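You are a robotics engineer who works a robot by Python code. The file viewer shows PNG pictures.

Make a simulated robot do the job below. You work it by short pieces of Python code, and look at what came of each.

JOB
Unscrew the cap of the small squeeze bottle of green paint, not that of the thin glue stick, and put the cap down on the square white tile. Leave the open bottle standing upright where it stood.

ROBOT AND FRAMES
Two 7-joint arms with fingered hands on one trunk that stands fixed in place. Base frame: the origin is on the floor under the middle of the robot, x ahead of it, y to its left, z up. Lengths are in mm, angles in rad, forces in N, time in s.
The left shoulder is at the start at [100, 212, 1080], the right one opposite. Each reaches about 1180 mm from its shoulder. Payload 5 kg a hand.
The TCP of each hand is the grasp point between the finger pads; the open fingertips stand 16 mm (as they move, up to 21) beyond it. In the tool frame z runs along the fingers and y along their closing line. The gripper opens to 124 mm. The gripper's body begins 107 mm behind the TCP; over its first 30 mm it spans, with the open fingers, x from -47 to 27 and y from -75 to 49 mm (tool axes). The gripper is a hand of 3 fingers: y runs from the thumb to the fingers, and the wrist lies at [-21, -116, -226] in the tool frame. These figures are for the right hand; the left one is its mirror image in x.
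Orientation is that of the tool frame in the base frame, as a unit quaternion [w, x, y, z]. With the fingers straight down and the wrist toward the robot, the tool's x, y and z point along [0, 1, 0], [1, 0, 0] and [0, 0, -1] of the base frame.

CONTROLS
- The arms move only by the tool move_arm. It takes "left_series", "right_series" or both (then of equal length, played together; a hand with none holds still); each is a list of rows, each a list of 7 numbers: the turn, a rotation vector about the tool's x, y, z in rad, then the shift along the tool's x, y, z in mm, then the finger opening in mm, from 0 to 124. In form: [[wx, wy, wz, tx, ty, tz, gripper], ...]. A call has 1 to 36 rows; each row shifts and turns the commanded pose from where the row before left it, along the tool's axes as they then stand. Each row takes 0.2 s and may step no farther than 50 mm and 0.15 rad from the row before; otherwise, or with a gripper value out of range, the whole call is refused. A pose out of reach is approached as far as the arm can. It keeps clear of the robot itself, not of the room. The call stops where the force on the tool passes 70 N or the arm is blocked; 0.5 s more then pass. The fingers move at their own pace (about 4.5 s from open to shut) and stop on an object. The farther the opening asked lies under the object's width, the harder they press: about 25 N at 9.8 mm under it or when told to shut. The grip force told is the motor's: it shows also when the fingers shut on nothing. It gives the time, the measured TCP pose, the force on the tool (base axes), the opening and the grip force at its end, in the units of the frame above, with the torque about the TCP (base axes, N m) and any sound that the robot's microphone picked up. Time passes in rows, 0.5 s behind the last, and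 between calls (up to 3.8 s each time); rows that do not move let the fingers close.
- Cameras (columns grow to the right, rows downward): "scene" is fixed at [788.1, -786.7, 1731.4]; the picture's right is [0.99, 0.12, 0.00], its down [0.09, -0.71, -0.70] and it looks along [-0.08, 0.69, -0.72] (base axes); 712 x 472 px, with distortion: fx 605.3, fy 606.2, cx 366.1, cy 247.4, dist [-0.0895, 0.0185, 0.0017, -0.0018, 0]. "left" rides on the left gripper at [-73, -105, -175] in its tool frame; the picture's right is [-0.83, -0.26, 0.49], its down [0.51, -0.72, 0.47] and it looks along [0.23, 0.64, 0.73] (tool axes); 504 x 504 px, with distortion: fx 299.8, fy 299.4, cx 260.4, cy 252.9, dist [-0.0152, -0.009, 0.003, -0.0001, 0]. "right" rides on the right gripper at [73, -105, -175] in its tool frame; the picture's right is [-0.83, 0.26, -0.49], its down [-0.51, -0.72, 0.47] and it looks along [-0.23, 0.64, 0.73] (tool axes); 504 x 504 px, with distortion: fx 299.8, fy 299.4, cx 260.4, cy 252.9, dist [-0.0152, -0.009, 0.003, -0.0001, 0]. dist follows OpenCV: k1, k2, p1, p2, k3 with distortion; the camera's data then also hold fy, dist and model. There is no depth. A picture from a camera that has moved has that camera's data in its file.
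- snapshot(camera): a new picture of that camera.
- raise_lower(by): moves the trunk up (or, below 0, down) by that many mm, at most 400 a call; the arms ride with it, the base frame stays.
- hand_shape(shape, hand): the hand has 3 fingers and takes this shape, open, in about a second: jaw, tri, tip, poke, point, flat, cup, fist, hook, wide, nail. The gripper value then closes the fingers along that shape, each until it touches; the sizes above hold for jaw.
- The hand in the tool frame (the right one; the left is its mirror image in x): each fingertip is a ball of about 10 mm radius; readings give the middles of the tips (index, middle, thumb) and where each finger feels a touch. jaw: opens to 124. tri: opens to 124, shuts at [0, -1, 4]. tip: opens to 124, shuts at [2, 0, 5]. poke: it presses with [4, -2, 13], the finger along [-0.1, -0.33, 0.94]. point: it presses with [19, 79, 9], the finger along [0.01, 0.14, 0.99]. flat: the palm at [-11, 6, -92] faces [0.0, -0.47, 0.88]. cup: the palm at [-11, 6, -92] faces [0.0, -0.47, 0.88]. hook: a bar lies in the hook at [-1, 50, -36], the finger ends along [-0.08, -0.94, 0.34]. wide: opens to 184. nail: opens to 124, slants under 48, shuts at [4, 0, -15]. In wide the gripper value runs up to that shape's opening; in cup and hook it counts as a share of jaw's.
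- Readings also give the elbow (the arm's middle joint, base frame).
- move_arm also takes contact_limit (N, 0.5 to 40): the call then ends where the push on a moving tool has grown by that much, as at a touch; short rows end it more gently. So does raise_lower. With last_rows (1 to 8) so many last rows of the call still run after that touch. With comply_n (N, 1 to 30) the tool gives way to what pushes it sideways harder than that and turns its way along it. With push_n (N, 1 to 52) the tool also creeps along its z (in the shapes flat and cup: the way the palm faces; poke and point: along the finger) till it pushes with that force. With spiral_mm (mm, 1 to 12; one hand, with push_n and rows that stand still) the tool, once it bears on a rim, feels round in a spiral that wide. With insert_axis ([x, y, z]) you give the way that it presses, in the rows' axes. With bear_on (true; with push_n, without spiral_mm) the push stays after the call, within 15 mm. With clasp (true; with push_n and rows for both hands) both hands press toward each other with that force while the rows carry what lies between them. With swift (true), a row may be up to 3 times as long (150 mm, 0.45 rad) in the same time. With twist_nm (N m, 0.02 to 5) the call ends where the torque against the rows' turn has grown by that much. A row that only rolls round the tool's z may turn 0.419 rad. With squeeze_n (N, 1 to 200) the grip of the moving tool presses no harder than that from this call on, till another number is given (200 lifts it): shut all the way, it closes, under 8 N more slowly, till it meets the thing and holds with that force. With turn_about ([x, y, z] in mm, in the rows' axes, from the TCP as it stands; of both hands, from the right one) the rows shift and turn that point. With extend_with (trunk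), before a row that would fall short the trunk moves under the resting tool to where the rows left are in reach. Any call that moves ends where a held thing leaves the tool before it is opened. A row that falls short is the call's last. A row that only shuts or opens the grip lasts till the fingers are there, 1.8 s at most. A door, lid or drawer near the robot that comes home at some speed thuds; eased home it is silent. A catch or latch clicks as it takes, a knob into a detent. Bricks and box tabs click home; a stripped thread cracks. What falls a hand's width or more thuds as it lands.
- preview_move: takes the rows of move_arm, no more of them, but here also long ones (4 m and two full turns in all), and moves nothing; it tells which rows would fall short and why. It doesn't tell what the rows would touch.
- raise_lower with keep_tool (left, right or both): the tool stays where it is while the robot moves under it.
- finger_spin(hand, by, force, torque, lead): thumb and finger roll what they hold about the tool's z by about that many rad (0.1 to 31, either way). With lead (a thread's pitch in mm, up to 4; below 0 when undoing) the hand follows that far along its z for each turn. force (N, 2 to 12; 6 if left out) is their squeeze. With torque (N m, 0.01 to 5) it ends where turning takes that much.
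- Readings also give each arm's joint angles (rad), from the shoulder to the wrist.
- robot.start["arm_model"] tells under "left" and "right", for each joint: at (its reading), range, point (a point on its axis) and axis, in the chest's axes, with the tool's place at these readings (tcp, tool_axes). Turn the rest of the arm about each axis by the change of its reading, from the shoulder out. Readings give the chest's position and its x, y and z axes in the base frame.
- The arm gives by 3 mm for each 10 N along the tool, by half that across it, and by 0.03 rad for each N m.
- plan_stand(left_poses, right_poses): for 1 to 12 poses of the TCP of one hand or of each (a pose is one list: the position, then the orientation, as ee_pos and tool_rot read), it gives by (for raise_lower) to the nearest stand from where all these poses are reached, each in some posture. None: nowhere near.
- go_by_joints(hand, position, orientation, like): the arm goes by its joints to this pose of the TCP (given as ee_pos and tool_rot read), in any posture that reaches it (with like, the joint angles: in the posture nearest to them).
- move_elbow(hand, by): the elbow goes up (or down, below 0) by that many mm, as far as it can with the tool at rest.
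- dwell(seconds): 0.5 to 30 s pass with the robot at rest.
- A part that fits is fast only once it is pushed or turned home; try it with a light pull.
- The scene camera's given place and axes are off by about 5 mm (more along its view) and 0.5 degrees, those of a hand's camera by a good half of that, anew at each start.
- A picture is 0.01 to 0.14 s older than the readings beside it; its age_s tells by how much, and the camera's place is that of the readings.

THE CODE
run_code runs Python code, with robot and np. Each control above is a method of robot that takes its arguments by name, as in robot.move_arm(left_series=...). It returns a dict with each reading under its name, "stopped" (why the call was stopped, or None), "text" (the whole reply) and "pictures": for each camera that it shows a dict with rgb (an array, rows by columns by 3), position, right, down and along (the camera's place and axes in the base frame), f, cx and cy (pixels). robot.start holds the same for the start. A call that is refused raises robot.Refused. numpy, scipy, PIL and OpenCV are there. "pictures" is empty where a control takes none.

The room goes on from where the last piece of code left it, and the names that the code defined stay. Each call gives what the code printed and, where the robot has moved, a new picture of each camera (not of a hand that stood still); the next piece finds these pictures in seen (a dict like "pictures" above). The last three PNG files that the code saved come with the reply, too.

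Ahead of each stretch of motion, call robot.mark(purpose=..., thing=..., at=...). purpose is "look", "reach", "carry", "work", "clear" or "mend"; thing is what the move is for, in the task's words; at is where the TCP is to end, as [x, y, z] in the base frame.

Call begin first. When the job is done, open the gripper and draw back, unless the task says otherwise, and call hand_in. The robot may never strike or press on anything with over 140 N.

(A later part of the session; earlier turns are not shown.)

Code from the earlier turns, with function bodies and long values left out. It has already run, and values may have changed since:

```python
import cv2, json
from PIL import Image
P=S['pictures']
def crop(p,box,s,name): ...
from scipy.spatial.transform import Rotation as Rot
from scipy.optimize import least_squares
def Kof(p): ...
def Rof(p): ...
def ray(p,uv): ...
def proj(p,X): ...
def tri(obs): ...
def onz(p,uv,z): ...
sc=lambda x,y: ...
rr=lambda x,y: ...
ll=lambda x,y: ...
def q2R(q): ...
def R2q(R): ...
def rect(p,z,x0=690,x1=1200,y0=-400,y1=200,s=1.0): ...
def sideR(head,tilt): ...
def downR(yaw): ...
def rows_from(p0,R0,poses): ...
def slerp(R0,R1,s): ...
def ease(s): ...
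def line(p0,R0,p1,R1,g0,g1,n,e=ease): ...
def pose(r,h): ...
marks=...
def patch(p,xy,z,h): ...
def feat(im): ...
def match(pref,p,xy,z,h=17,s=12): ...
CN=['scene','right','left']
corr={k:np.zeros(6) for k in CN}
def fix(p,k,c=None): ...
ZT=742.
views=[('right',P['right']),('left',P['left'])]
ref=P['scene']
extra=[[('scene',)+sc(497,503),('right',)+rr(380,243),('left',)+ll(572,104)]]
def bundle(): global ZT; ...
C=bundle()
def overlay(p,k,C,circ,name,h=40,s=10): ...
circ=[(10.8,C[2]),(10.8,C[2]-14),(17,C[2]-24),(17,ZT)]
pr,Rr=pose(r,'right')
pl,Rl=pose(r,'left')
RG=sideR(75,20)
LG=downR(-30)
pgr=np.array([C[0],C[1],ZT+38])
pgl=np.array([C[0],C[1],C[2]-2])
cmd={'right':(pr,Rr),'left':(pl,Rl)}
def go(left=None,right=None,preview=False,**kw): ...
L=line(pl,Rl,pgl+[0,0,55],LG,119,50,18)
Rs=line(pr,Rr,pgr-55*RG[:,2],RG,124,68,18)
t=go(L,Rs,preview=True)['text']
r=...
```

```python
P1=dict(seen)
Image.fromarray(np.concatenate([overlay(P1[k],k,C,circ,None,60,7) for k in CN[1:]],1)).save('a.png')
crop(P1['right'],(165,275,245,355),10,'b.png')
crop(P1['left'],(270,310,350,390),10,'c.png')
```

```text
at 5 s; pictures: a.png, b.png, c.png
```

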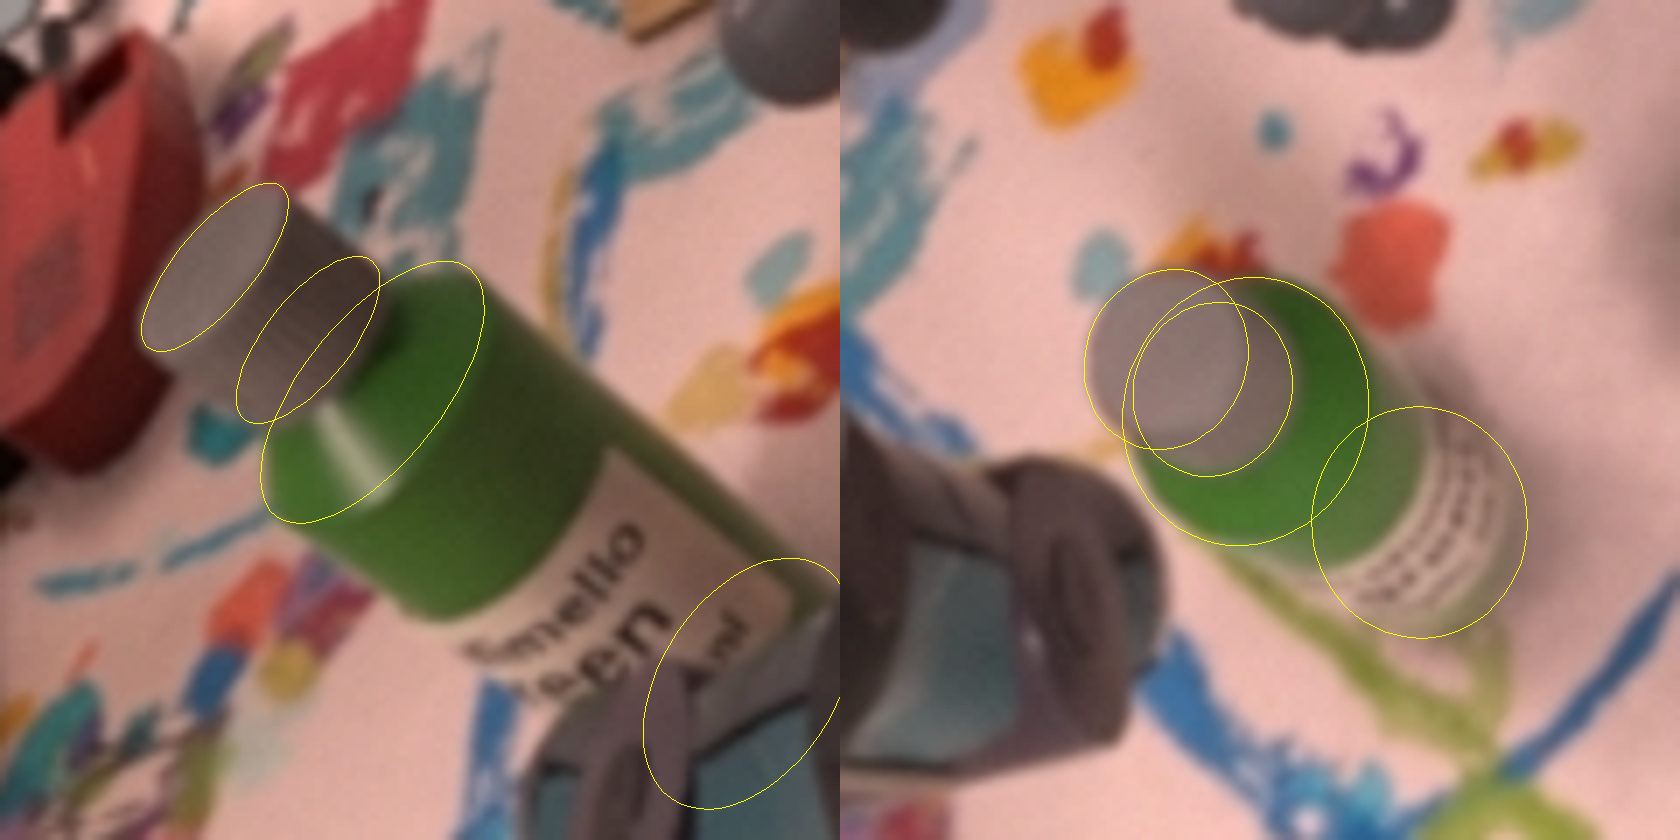

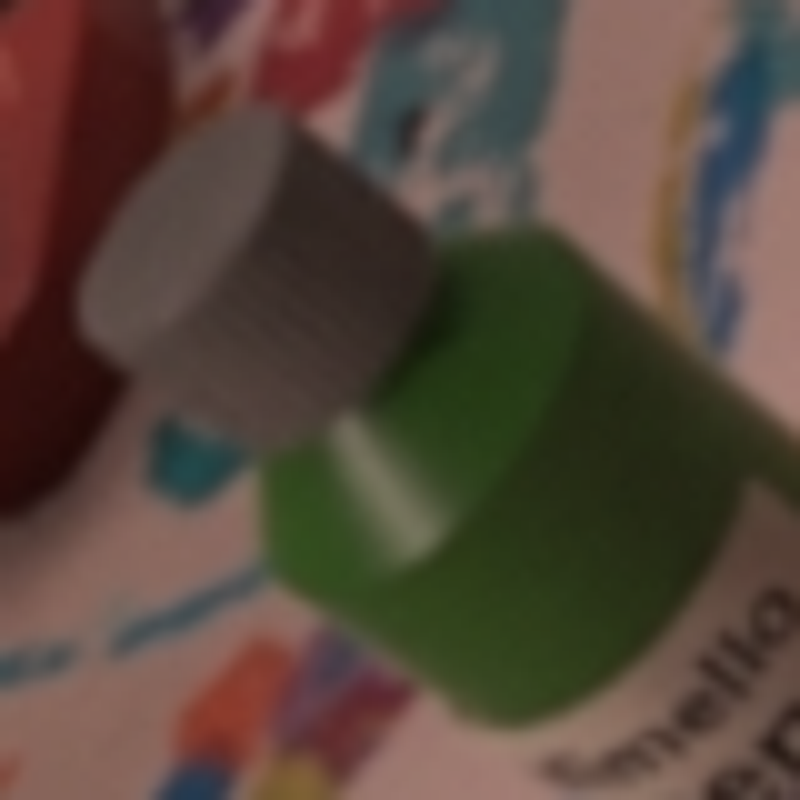

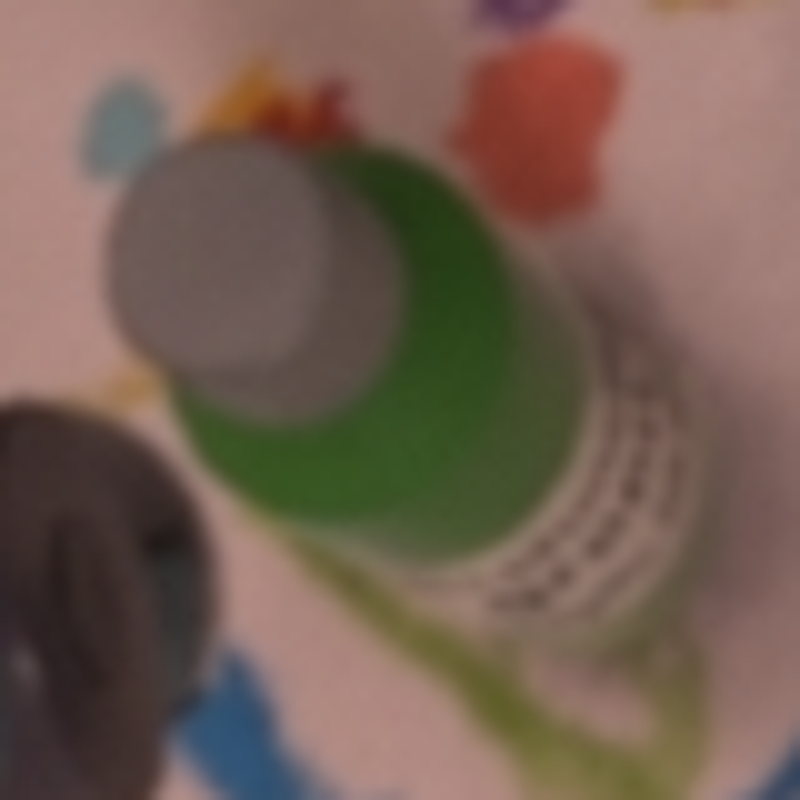

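```python
views+=[('right',P1['right']),('left',P1['left'])]
extra[0]+=[('right',P1['right'],(165+18.5-.5,275+22.8-.5)),('left',P1['left'],(270+21.8-.5,310+25.3-.5))]
C=bundle()
for h in('left','right'):
    p,R=pose(r,h);print(h,p-cmd[h][0],Rot.from_matrix(cmd[h][1].T@R).as_rotvec())
f=lambda k,o:(fix(o[0],k),o[1])
T=[tri([f('scene',sc(478,146)),f('left',ll(44,635))]),tri([f('scene',sc(459,430)),f('left',ll(322,476))]),tri([f('scene',sc(120,120)),f('left',ll(190,895))])]
print(T)
```

```text
right 23
left 24
right 13
left 10
{'scene': array([ 0.301,  0.418,  3.915,  0.004, -0.005,  0.001]), 'right': array([-1.312,  1.154,  0.576, -0.006, -0.001,  0.   ]), 'left': array([ 0.749, -0.368, -2.244,  0.002,  0.001, -0.002])} ZT 751.9736485295931 pts [818.441 -80.342 843.709] sd [1.001 1.6   0.436 0.917] rms 0.5608386315095242
left [0.162 0.385 0.616] [ 0.004  0.    -0.004]
right [ 0.639 -1.193 -1.98 ] [-0.001 -0.002 -0.001]
[(array([809.995, 108.421, 758.973]), [array([-0.1,  0.1]), array([-0.2, -0.1])]), (array([810.833,  10.422, 758.212]), [array([ 0.1, -0.1]), array([0.2, 0.1])]), (array([712.803, 108.063, 757.396]), [array([-0.,  0.]), array([-0., -0.])])]
at 5 s; pictures: none, as the robot has not moved
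```

```python
def tipsW(r,h):
    p,R=pose(r,h);return p+np.array(r[h+'_fingertips'])@R.T
def ov2(p,k,r,box,s,c=None,C=None,circ=()):
    p=fix(p,k,c)
    im=np.array(Image.fromarray(np.asarray(p['rgb']).astype(np.uint8)).crop(box).resize(((box[2]-box[0])*s,(box[3]-box[1])*s),Image.BICUBIC))
    im=np.clip(255*(im/220.)**0.7,0,255).astype(np.uint8)
    a=np.linspace(0,2*np.pi,60)
    for h in('left','right'):
        for X in tipsW(r,h):
            d=X-p['position'];d/=np.linalg.norm(d);u=np.cross(d,[0,0,1]);u/=np.linalg.norm(u);v=np.cross(d,u)
            uv=(proj(p,X+10*(np.outer(np.cos(a),u)+np.outer(np.sin(a),v)))-box[:2]+.5)*s
            cv2.polylines(im,[uv.astype(np.int32)],True,(255,255,0),1)
    for rad,z in circ:
        uv=(proj(p,np.stack([C[0]+rad*np.cos(a),C[1]+rad*np.sin(a),z+0*a],1))-box[:2]+.5)*s
        cv2.polylines(im,[uv.astype(np.int32)],True,(0,255,255),1)
    return im
Image.fromarray(ov2(P1['right'],'right',r,(40,170,330,420),5)).save('a.png')
Image.fromarray(ov2(P1['left'],'left',r,(210,230,430,410),6)).save('b.png')
Image.fromarray(ov2(P1['scene'],'scene',r,(370,255,480,400),8)).save('c.png')
```

```text
at 5 s; pictures: a.png, b.png, c.png
```

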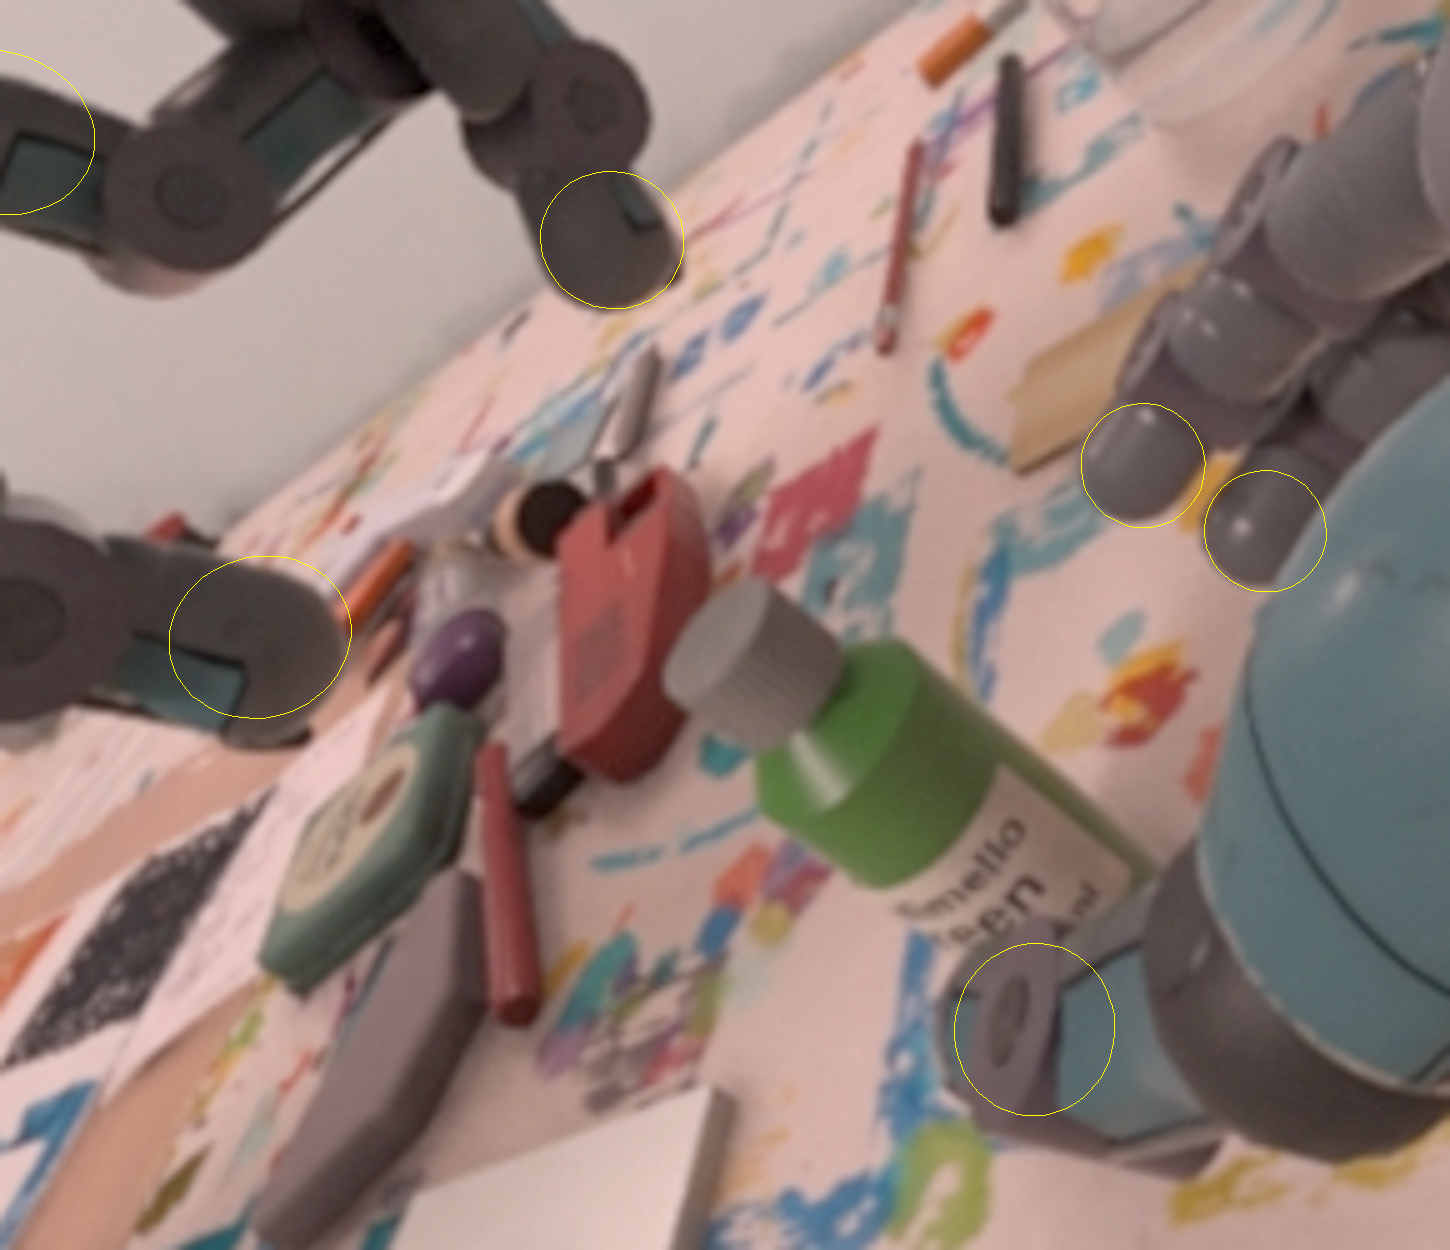

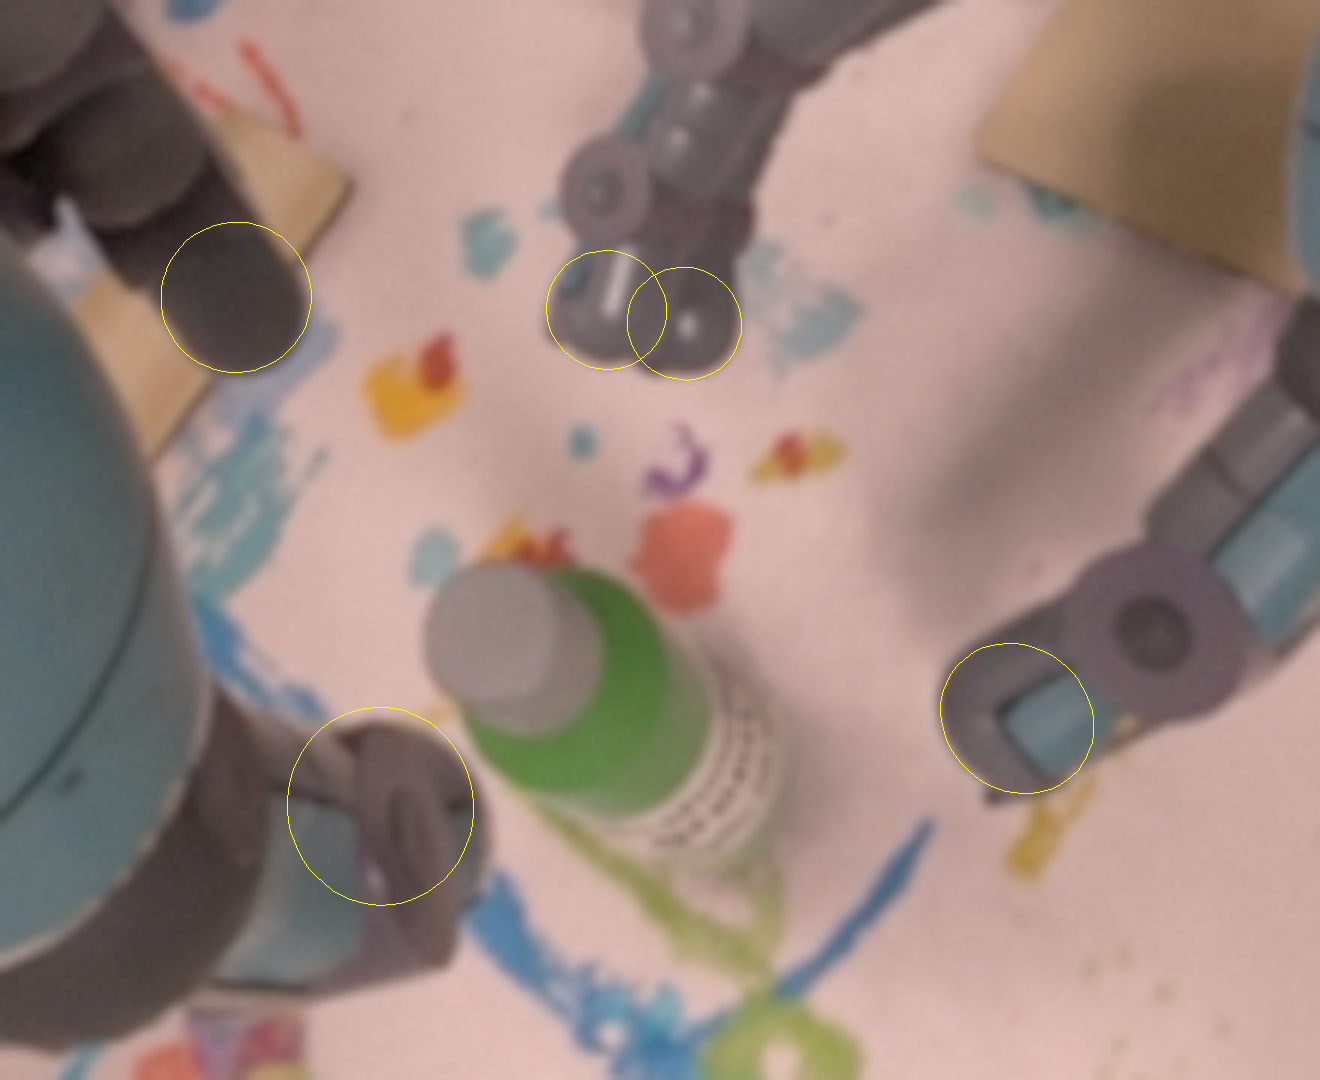

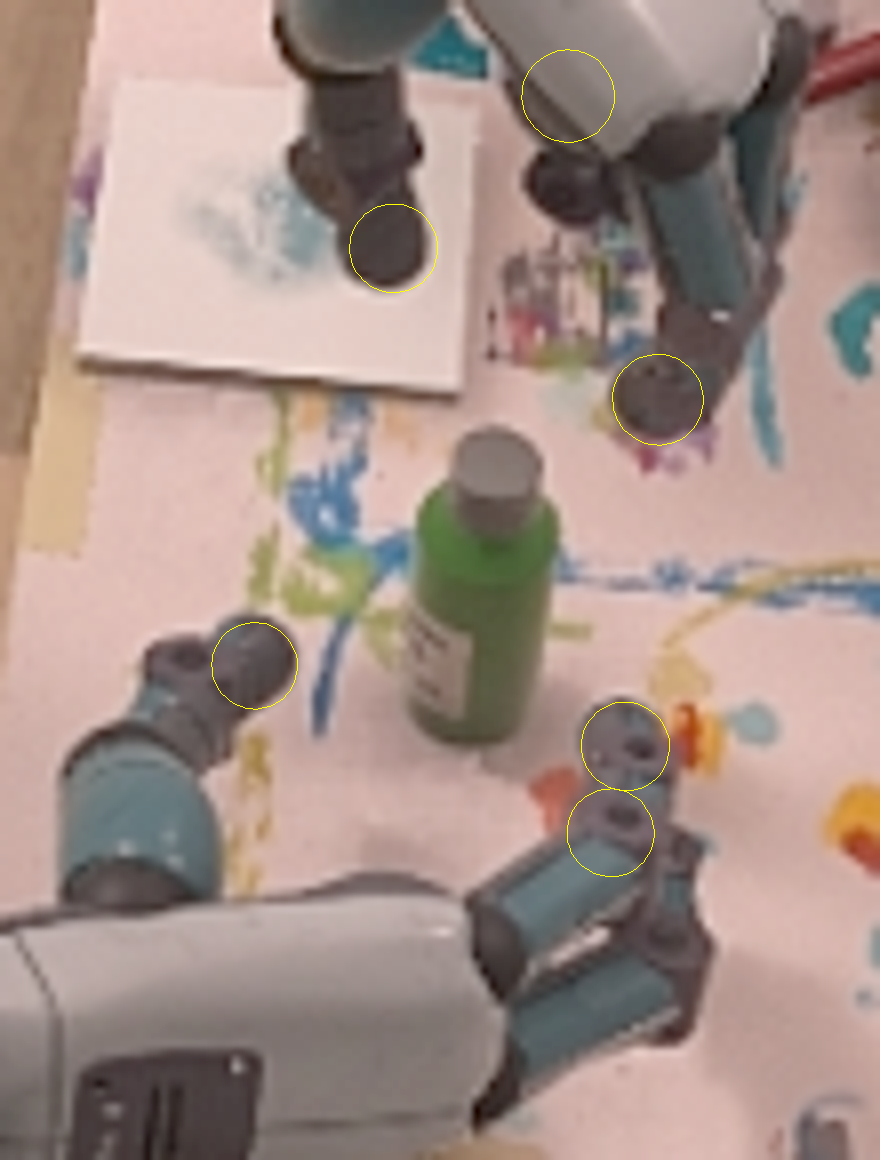

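```python
C=np.array([818.8,-80.5,843.5]);ZT=752.
hd=np.array([np.cos(np.radians(75)),np.sin(np.radians(75)),0])
pgr=np.array([C[0],C[1],ZT+39])-3*hd
def sync(r):
    for h in cmd: cmd[h]=(pose(r,h)[0],cmd[h][1])
sync(r)
robot.mark(purpose='reach',thing='squeeze bottle of green paint',at=[float(a) for a in pgr])
Rs=line(*cmd['right'],pgr,RG,68,48,8)+[(pgr,RG,0)]*3
r=go(right=Rs,squeeze_n=14)
```

```text
time: 8.8
left_ee_pos: [821.7, -78.7, 896.1]
left_tool_rot: [-0.002, 0.865, 0.502, 0.0]
left_contact_force: [0.1, 0.0, 0.2]
left_mean force: [0.03, 0.39, 0.28]
left_wrist_torque: [0.01, -0.02, 0.0]
left_grip_width: 52.4
left_grasp_force: 0.1
left_shape: tip
left_fingertips: [[-0.7, 34.7, 4.4], [13.1, -3.9, -57.8], [-0.2, -36.0, 2.9]]
left_joint angles: [1.913, 0.389, -1.086, 1.679, 0.942, -1.431, 0.606]
left_elbow: [540.5, 363.3, 964.6]
right_ee_pos: [815.7, -83.6, 792.6]
right_tool_rot: [-0.349, 0.649, 0.498, 0.457]
right_contact_force: [-0.4, -0.4, 0.6]
right_mean force: [0.11, 0.06, 0.14]
right_wrist_torque: [-0.03, -0.01, 0.0]
right_grip_width: 29.5
right_grasp_force: 14.1
right_shape: jaw
right_fingertips: [[7.4, 23.0, 5.5], [-16.2, 24.7, 5.7], [-0.1, -25.0, 3.3]]
right_touch: [[7.5, 15.9, 3.4], [-14.4, 17.4, 7.5], [0.5, -16.9, 3.8]]
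right_joint angles: [1.033, 0.641, -0.469, 1.894, -2.3, 0.607, -1.843]
right_elbow: [282.2, -487.4, 728.7]
right joints allow a turn about the tool's z of: [5.585, -0.349]
trunk travel left (down, up): [-269.0, 295.0]
chest position: [84.0, 0.3, 1090.9]
chest axes: [[0.8039, 0.0, -0.5947], [0.0, 1.0, 0.0], [0.5947, 0.0, 0.8039]]
at 9 s; pictures: scene, right
```

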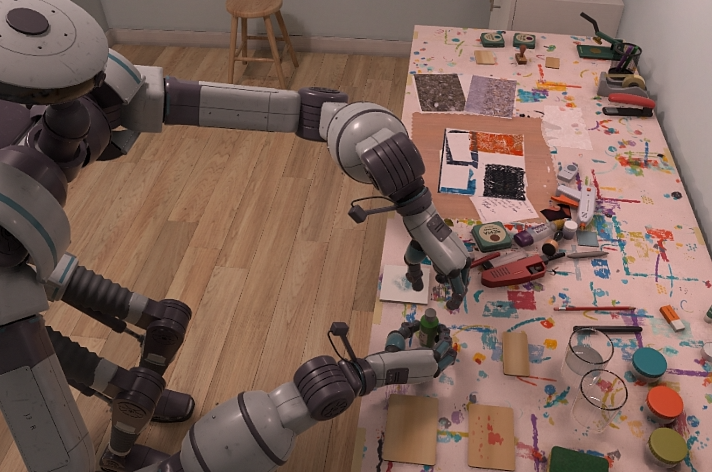

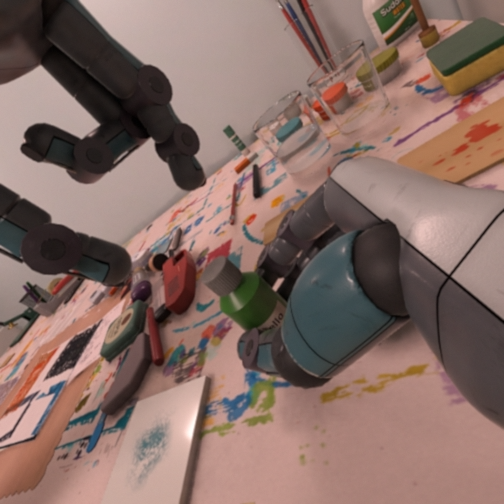

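```python
P2=dict(seen);s=robot.snapshot(camera='left');P2['left']=s['pictures']['left']
circ=[(10.7,C[2]),(10.7,C[2]-15.5),(16.8,C[2]-24),(16.8,ZT)]
Image.fromarray(ov2(P2['right'],'right',r,(190,240,320,380),8,C=C,circ=circ)).save('a.png')
Image.fromarray(ov2(P2['left'],'left',r,(260,290,380,410),8,C=C,circ=circ)).save('b.png')
Image.fromarray(ov2(P2['scene'],'scene',r,(390,290,470,370),10,C=C,circ=circ)).save('c.png')
```

```text
at 9 s; pictures: a.png, b.png, c.png
```

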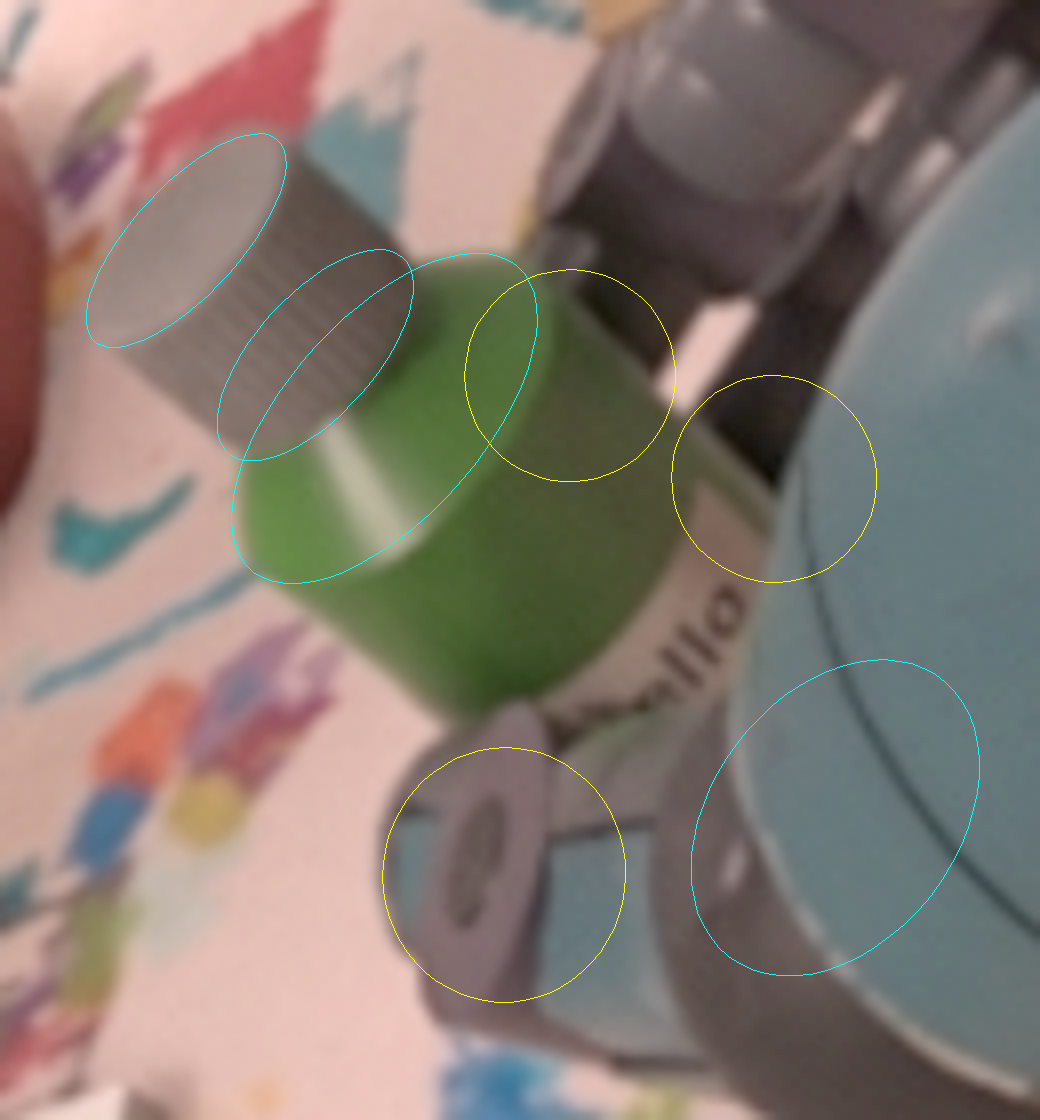

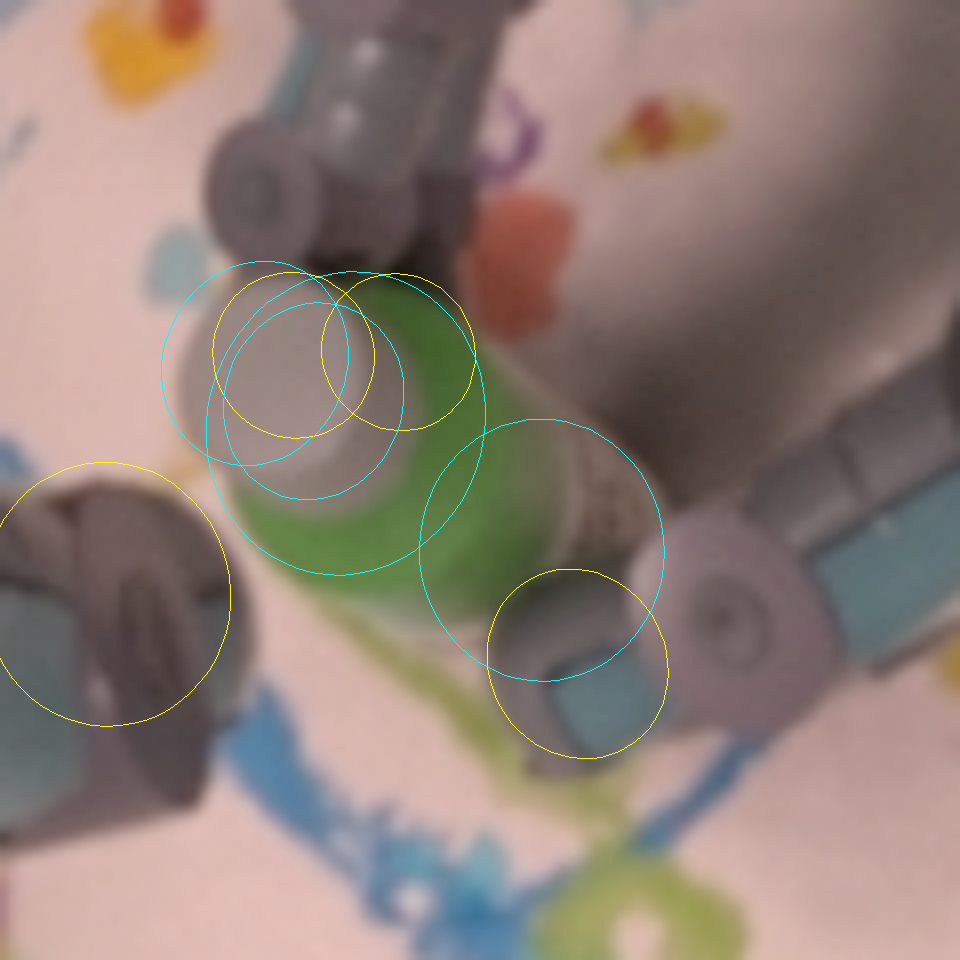

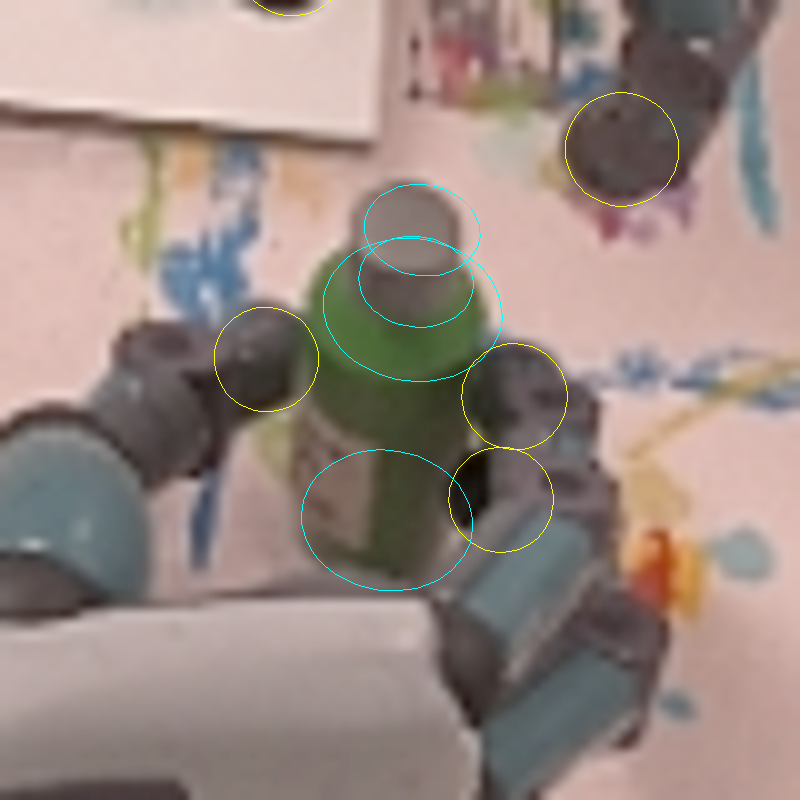

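```python
C2,e=tri([(fix(P2['right'],'right'),(190+195/8-.5,240+240/8-.5)),(fix(P2['left'],'left'),(260+270/8-.5,290+383/8-.5)),(fix(P2['scene'],'scene'),(390+40.5-.5,290+22.7-.5))])
print(C2,e)
assert np.linalg.norm(C2-C)<6
sync(r)
pgl=np.array([C2[0],C2[1],843.5-7+4.5])-LG@np.array([-1.0,-0.3,0])
robot.mark(purpose='reach',thing='cap of the squeeze bottle of green paint',at=[float(a) for a in pgl])
r=go(left=line(*cmd['left'],pgl,LG,50,34,7))
P3=r['pictures'];print(P3.keys())
for k in CN:
    P3[k]=robot.snapshot(camera=k)['pictures'][k]
Image.fromarray(ov2(P3['right'],'right',r,(140,200,320,380),6,C=C2,circ=circ)).save('a.png')
Image.fromarray(ov2(P3['left'],'left',r,(210,260,380,430),6,C=C2,circ=circ)).save('b.png')
Image.fromarray(ov2(P3['scene'],'scene',r,(390,280,470,360),10,C=C2,circ=circ)).save('c.png')
```

```text
[816.177 -80.895 843.782] [array([-1.9,  2. ]), array([ 0.3, -1.4]), array([0.3, 0.2])]
time: 10.6
left_ee_pos: [817.6, -79.7, 840.2]
left_tool_rot: [-0.003, 0.865, 0.502, -0.001]
left_contact_force: [-0.8, -0.4, -0.3]
left_wrist_torque: [-0.02, 0.05, 0.0]
left_grip_width: 35.5
left_grasp_force: 0.1
left_shape: tip
left_fingertips: [[-1.6, 26.1, 4.6], [13.3, -5.8, -56.9], [-0.3, -26.9, 2.6]]
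left_joint angles: [1.85, 0.403, -1.122, 1.691, 0.888, -1.372, 0.618]
left_elbow: [531.3, 370.3, 936.0]
right_ee_pos: [815.7, -83.6, 792.5]
right_tool_rot: [-0.349, 0.649, 0.498, 0.457]
right_contact_force: [0.4, -0.1, 1.0]
right_wrist_torque: [-0.02, -0.01, 0.0]
right_grip_width: 29.6
right_grasp_force: 13.5
right_shape: jaw
right_fingertips: [[7.4, 23.0, 5.5], [-15.8, 23.9, 3.5], [-0.1, -25.0, 3.3]]
right_touch: [[7.5, 16.3, 2.5], [-14.8, 16.4, 7.0], [0.3, -16.4, 4.5]]
right_joint angles: [1.033, 0.641, -0.469, 1.892, -2.3, 0.606, -1.845]
right_elbow: [283.0, -482.7, 732.4]
left joints allow a turn about the tool's z of: [3.316, -2.618]
trunk travel left (down, up): [-269.0, 295.0]
chest position: [84.0, -0.2, 1092.6]
chest axes: [[0.8043, 0.0001, -0.5943], [0.0, 1.0, 0.0001], [0.5943, -0.0001, 0.8043]]
dict_keys([])
at 11 s; pictures: scene, left, a.png, b.png, c.png
```

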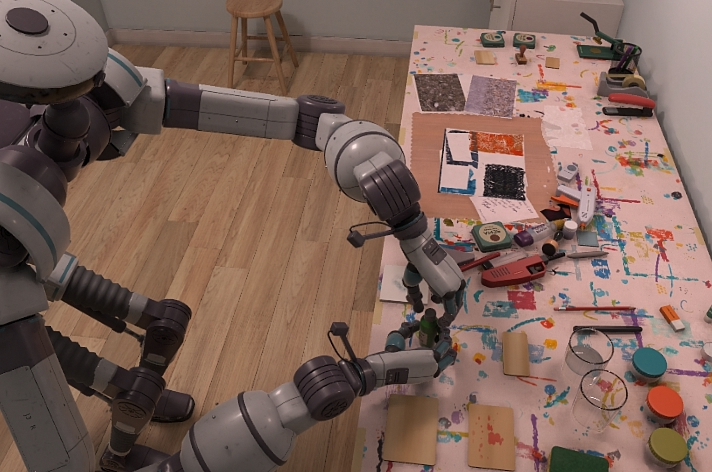

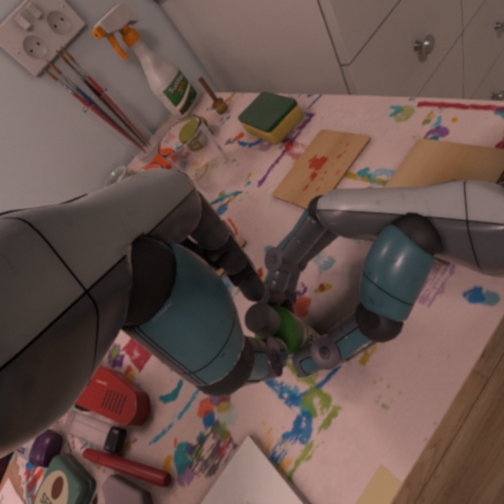

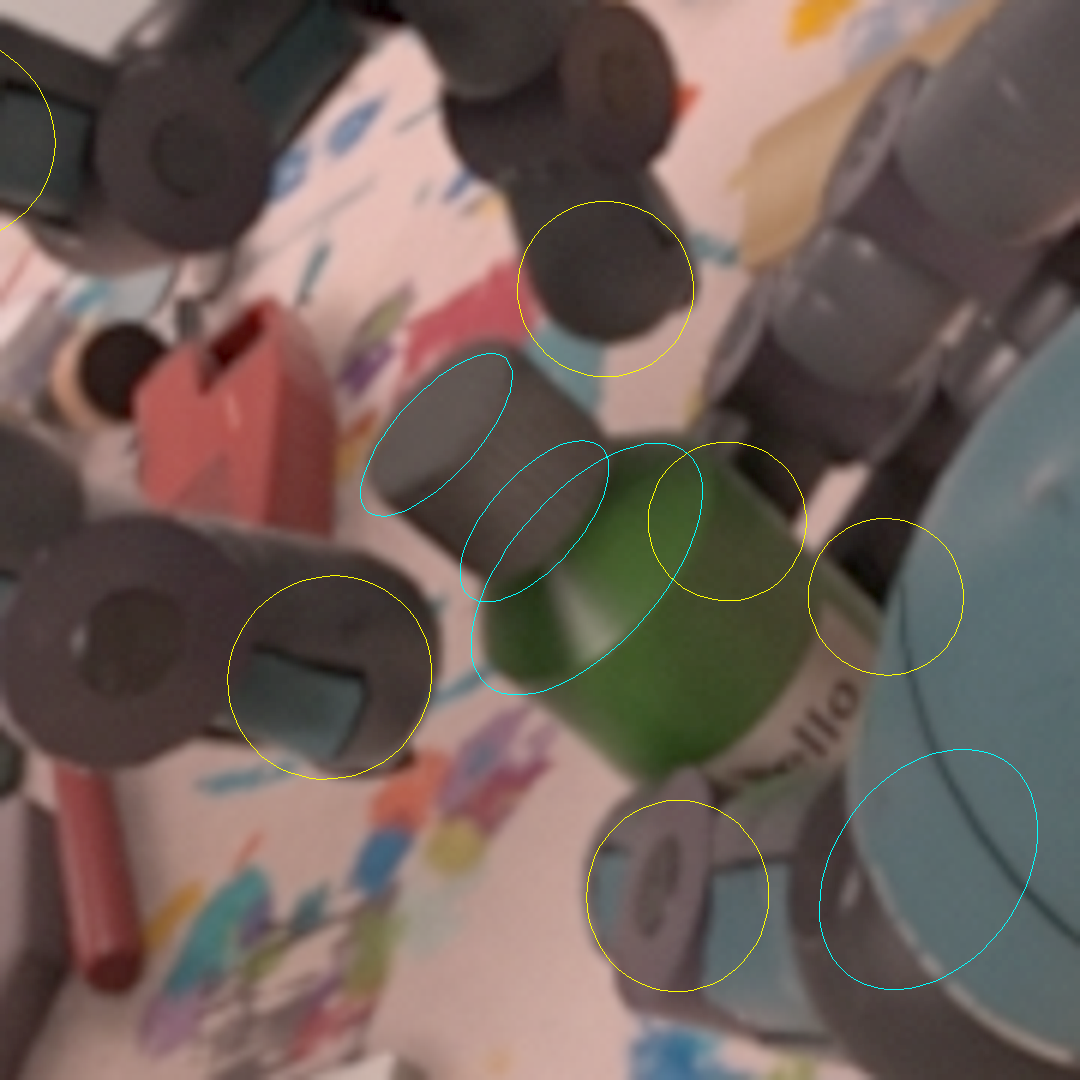

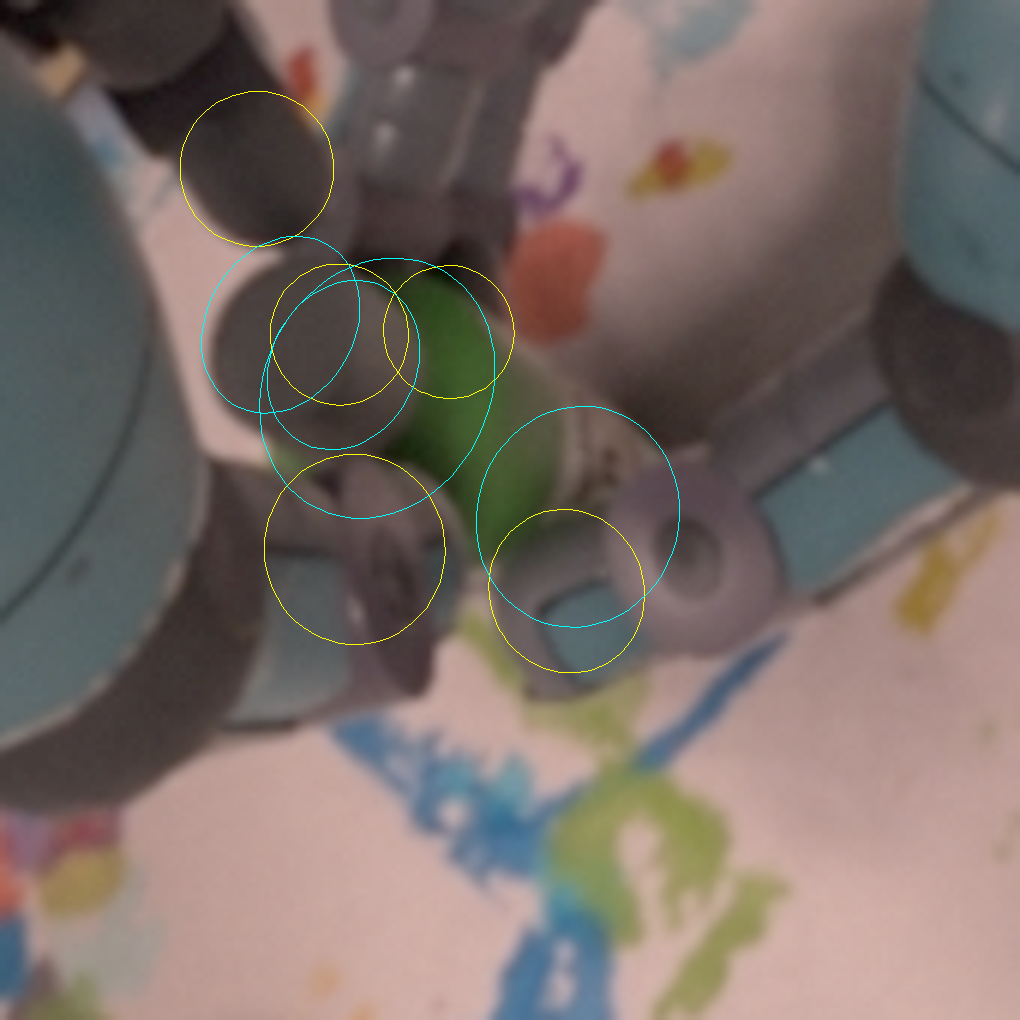

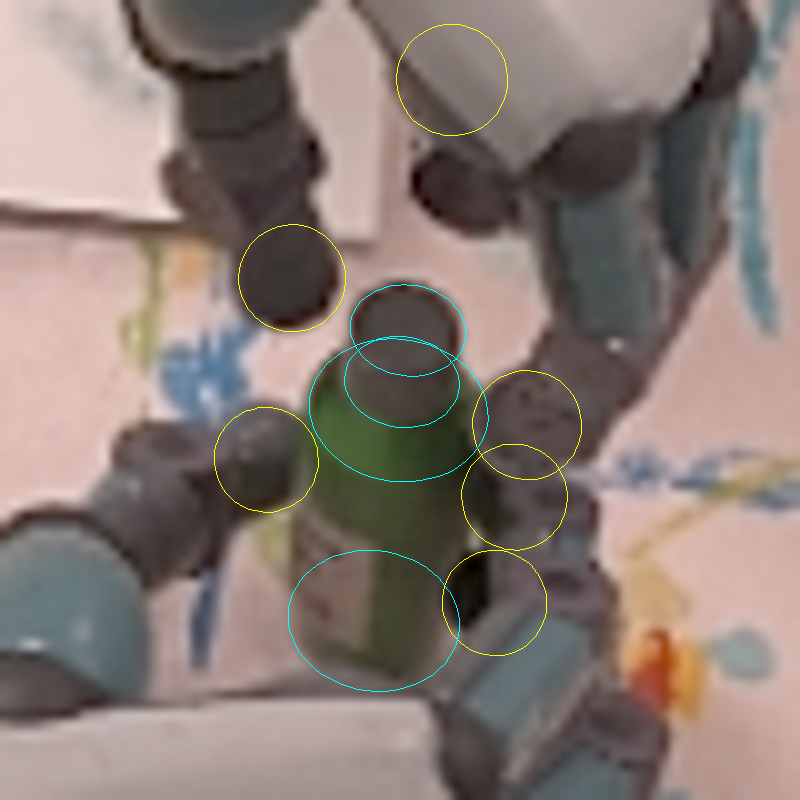

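```python
robot.mark(purpose='work',thing='cap of the squeeze bottle of green paint',at=[float(a) for a in pgl])
r=robot.finger_spin(hand='left',by=-1.2,force=10,torque=0.6,lead=-3.0);print(r['text'])
def shots():
    return {k:robot.snapshot(camera=k)['pictures'][k] for k in CN}
def show(Pn):
    for k,box,s,n in(('right',(140,200,320,380),6,'a'),('left',(210,260,380,430),6,'b'),('scene',(390,280,470,360),10,'c')):
        im=np.array(Image.fromarray(np.asarray(Pn[k]['rgb']).astype(np.uint8)).crop(box).resize(((box[2]-box[0])*s,(box[3]-box[1])*s),Image.BICUBIC))
        Image.fromarray(np.clip(255*(im/220.)**0.7,0,255).astype(np.uint8)).save(n+'.png')
P4=shots();show(P4)
```

```text
time: 17.9
left_ee_pos: [819.0, -81.8, 842.6]
left_tool_rot: [-0.001, 0.433, 0.901, 0.002]
left_contact_force: [0.9, 0.2, 0.8]
left_mean force: [1.08, -1.54, 0.13]
left_wrist_torque: [-0.01, 0.02, 0.0]
left_grip_width: 30.0
left_grasp_force: 0.0
left_shape: tip
left_fingertips: [[-1.4, 24.4, 6.1], [12.7, -2.8, -58.9], [0.1, -24.5, 2.9]]
left_joint angles: [1.939, 0.182, -1.25, 1.548, 0.632, -2.011, 1.728]
left_elbow: [563.0, 264.1, 962.3]
right_ee_pos: [815.7, -83.8, 792.4]
right_tool_rot: [-0.349, 0.649, 0.498, 0.457]
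right_contact_force: [-0.1, 0.6, -0.2]
right_mean force: [-1.43, 0.89, 1.74]
right_wrist_torque: [0.02, 0.0, -0.01]
right_grip_width: 27.4
right_grasp_force: 13.9
right_shape: jaw
right_fingertips: [[7.9, 22.3, 5.2], [-16.5, 23.4, 4.1], [1.3, -25.9, 4.2]]
right_touch: [[7.6, 15.6, 2.7], [-14.2, 16.1, 6.9], [0.8, -18.0, 5.7]]
right_joint angles: [1.033, 0.641, -0.469, 1.892, -2.3, 0.606, -1.845]
right_elbow: [280.6, -484.0, 730.0]
trunk travel left (down, up): [-269.0, 295.0]
chest position: [84.0, -0.1, 1092.7]
chest axes: [[0.8043, 0.0, -0.5942], [0.0, 1.0, 0.0], [0.5942, 0.0, 0.8043]]
fingers rolled: -1.204
strokes: 2
at 18 s; pictures: scene, left, a.png, b.png, c.png
```

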